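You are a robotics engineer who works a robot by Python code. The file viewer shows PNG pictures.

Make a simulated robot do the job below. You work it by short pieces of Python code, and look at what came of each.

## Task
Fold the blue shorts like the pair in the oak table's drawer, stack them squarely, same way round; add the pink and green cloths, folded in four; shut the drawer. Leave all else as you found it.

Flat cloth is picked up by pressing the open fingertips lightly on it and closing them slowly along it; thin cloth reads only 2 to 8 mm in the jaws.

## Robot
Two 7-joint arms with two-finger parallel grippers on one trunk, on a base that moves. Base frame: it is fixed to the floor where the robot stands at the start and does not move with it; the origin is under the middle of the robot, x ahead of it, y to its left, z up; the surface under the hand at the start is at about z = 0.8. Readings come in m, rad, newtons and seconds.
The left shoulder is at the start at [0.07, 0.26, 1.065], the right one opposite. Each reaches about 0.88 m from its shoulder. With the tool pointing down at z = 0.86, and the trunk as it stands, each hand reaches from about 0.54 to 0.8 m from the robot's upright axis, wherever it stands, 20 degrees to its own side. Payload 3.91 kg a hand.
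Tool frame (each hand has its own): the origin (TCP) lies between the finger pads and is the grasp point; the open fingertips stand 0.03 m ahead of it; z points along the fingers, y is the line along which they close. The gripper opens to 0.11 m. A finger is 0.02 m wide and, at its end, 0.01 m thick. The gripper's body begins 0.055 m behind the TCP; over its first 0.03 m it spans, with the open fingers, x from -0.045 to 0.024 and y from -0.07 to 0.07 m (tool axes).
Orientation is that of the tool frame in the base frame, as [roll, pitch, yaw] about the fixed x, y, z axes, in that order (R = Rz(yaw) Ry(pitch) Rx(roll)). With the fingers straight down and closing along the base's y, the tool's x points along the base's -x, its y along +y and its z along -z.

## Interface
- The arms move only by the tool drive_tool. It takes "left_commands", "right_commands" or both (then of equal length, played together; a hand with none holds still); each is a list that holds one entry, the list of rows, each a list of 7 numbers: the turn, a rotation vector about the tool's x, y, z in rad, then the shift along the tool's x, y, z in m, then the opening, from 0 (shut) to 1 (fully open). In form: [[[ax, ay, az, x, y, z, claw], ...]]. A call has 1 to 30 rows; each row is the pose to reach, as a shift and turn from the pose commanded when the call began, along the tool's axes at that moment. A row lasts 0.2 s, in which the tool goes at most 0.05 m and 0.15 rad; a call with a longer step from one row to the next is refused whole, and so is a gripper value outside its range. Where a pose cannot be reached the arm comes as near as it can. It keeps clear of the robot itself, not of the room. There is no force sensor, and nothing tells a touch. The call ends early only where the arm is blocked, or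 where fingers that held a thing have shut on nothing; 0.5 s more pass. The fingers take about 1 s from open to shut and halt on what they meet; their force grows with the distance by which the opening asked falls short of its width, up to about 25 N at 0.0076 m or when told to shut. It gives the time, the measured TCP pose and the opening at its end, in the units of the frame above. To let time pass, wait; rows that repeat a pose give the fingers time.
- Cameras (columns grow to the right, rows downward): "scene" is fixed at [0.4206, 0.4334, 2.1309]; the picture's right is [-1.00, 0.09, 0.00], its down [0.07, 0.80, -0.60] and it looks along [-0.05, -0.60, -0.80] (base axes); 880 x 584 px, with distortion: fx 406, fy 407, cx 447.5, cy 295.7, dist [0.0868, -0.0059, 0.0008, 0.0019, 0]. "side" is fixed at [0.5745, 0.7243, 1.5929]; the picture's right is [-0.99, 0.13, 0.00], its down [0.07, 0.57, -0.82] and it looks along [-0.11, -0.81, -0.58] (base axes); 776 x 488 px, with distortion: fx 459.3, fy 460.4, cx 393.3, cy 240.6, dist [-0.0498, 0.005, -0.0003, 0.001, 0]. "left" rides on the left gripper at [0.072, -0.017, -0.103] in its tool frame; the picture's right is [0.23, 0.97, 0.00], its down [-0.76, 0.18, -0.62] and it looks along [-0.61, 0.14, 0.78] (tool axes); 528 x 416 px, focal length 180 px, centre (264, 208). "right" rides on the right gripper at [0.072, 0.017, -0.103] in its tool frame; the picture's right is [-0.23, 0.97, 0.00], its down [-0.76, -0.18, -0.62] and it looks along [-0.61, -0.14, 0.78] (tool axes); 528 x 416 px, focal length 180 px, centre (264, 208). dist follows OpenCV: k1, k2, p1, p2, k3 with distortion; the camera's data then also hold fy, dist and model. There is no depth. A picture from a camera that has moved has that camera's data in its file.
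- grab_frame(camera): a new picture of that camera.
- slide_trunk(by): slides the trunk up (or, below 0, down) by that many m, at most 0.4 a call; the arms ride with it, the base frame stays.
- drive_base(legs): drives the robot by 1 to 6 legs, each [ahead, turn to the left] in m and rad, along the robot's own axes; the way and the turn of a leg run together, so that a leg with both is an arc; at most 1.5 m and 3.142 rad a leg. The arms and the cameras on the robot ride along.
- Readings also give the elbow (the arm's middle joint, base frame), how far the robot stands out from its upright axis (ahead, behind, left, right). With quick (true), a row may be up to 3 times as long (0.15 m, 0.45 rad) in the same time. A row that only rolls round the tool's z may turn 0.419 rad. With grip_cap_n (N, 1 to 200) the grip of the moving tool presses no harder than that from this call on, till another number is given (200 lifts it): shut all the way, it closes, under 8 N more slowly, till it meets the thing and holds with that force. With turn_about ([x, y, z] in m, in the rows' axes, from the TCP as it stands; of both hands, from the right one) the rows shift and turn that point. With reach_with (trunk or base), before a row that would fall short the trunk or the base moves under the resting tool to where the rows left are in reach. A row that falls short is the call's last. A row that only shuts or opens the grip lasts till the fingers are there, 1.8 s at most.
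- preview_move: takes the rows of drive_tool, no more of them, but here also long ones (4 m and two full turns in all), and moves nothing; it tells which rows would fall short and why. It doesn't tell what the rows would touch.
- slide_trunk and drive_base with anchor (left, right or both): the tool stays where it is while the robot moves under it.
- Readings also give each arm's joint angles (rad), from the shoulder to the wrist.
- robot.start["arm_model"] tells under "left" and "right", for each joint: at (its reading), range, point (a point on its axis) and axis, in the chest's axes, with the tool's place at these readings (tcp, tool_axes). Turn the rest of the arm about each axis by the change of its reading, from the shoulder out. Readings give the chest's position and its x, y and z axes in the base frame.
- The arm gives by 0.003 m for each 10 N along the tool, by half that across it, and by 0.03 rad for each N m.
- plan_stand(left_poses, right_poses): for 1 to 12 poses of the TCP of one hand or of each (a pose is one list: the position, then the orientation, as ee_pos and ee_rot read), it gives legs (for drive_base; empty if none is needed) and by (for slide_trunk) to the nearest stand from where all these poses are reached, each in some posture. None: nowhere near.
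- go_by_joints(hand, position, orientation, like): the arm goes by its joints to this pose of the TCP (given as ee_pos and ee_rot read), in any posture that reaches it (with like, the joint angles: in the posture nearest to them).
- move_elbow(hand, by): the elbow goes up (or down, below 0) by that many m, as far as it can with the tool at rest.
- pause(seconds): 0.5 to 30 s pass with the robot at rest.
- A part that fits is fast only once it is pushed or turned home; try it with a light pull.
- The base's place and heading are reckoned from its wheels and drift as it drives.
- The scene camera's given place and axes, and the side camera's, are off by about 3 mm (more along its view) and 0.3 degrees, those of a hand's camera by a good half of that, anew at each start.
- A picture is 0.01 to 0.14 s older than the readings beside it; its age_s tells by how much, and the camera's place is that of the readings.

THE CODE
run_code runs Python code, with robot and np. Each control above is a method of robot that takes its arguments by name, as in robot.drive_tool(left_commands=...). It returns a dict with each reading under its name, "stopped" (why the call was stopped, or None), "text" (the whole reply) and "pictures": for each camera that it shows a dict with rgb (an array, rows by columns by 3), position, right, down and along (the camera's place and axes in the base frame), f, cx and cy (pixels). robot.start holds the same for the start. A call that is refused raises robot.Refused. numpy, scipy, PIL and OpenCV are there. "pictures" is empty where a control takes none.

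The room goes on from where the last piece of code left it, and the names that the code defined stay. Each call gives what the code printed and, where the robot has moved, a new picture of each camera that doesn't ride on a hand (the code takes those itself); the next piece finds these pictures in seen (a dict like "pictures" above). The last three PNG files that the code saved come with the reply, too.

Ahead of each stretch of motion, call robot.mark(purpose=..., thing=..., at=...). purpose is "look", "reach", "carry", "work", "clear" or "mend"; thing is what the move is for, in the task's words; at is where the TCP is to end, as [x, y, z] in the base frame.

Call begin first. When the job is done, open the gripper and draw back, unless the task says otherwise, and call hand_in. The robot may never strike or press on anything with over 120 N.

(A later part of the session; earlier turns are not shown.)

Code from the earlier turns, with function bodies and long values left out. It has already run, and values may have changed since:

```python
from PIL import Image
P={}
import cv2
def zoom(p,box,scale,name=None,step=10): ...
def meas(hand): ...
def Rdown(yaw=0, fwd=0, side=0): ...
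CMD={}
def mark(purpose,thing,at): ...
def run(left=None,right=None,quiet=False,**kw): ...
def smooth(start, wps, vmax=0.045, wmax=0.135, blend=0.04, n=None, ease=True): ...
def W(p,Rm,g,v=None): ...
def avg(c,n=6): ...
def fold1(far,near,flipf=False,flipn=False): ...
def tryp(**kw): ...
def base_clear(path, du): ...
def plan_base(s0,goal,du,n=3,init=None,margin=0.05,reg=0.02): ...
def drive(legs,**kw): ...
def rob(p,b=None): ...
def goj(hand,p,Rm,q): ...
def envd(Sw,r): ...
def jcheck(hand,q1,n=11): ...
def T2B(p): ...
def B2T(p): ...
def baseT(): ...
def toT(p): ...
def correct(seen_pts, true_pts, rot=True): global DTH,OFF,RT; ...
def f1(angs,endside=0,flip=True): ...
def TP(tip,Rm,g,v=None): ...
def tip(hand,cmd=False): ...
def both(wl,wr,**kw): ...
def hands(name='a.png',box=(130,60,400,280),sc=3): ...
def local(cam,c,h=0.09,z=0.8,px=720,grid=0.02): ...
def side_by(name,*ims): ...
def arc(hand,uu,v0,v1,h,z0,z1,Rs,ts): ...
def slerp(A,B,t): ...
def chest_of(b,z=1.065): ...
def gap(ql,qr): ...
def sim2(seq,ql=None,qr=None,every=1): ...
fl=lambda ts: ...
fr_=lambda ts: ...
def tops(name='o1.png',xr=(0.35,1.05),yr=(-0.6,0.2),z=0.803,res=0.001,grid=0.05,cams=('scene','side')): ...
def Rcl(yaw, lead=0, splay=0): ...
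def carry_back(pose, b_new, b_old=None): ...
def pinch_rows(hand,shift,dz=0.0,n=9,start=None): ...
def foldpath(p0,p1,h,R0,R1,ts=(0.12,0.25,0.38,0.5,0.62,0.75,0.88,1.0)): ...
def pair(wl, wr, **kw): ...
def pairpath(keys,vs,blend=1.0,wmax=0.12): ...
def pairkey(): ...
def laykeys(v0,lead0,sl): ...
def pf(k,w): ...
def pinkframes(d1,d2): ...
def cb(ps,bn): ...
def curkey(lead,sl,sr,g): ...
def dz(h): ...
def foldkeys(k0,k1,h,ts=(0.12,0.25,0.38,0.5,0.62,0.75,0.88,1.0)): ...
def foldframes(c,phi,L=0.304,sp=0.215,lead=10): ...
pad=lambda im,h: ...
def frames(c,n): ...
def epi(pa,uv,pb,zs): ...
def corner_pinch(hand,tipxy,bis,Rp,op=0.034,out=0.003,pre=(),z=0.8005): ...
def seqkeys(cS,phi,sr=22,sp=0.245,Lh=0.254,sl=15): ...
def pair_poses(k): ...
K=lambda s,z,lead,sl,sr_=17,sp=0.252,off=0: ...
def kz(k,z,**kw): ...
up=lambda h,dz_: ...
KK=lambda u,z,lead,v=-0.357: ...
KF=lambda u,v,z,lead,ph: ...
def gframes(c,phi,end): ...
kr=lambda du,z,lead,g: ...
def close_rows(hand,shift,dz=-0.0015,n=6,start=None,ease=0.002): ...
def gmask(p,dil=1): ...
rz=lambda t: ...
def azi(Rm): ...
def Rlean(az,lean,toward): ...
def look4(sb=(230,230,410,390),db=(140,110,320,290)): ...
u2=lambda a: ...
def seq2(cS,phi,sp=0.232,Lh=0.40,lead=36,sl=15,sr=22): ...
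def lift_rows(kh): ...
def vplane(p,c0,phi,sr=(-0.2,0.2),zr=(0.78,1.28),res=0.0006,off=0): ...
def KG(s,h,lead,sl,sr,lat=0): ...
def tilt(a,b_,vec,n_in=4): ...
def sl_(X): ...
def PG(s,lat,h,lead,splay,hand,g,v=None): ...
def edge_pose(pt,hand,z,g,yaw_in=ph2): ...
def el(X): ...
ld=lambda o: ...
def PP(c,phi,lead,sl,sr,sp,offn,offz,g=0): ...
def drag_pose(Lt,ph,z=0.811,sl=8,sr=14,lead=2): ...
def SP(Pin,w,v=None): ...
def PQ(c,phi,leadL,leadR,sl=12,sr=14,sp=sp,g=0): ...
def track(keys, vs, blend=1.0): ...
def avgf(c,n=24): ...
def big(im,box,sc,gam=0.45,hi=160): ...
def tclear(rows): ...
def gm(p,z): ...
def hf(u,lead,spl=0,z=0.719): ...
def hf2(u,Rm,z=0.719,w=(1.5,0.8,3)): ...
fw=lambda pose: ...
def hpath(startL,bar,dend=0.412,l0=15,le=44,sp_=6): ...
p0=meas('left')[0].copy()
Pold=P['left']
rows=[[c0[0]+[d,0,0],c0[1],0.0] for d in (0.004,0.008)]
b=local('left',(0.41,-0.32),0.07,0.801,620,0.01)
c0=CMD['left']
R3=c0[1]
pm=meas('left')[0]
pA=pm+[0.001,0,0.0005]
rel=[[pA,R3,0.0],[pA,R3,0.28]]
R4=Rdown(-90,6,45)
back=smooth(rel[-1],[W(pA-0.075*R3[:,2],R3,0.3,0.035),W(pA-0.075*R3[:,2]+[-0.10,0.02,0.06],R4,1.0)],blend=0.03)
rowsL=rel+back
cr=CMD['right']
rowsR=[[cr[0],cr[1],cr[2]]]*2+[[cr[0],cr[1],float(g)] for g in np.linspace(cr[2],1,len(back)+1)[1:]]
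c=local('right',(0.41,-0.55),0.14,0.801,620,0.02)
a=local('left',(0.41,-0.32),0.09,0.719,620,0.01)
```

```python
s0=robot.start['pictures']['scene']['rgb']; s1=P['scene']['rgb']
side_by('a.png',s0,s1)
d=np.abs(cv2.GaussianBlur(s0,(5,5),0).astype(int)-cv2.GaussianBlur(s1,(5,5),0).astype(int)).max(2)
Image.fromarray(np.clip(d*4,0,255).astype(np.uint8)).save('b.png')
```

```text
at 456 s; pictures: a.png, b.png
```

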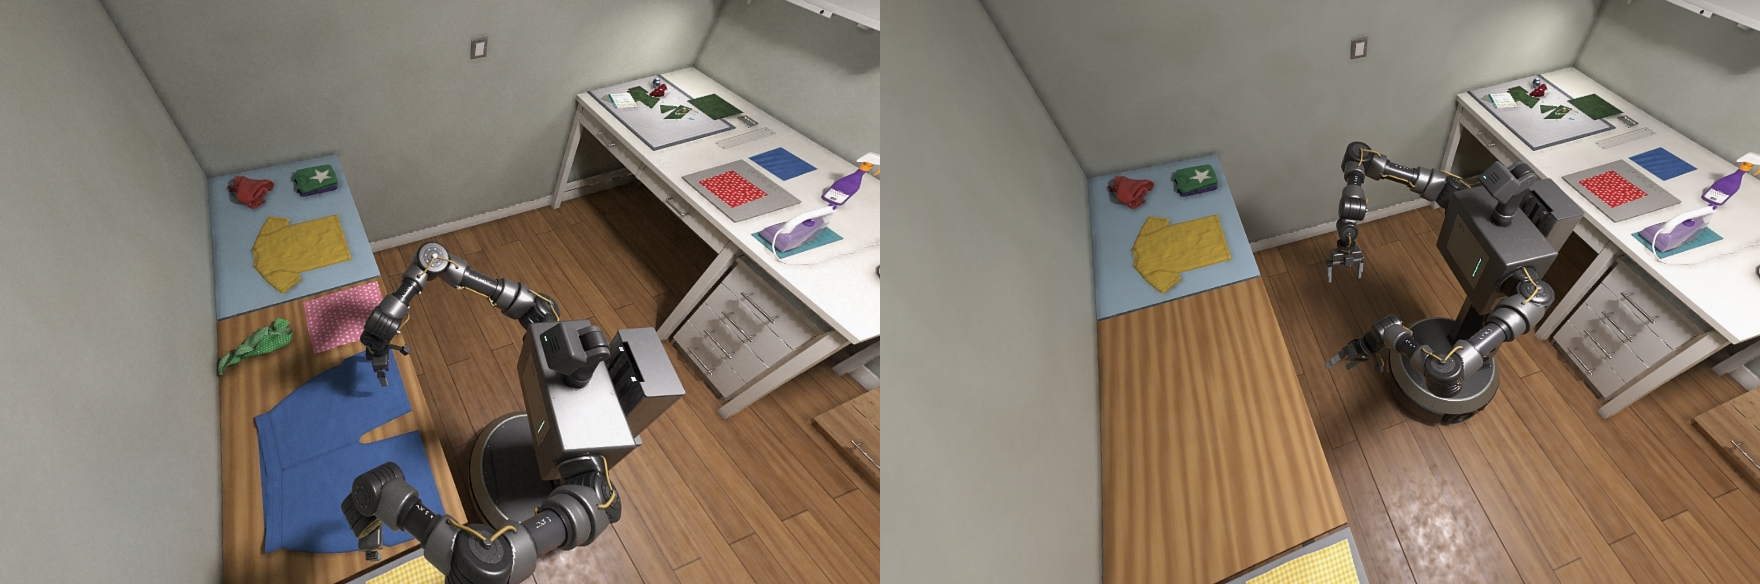

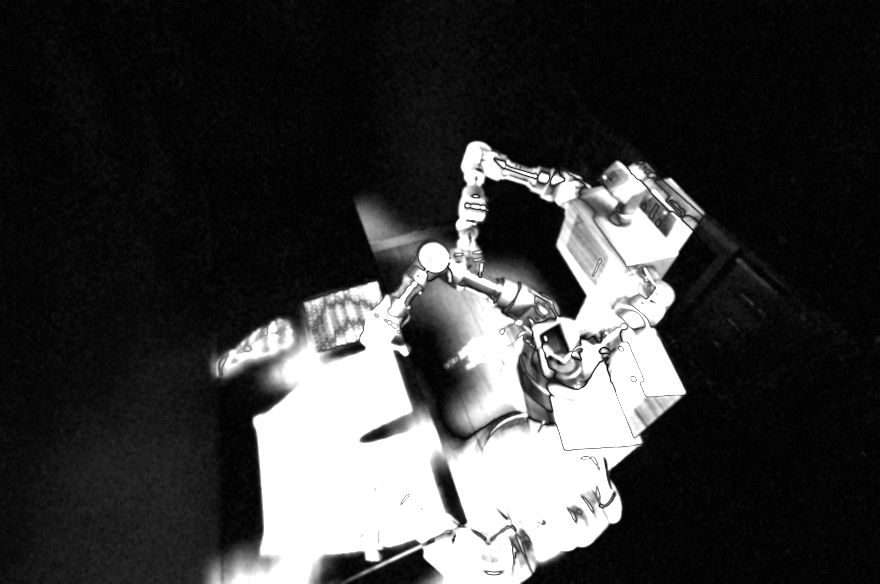

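Request:
hand_in()

```text
Handed in.
```

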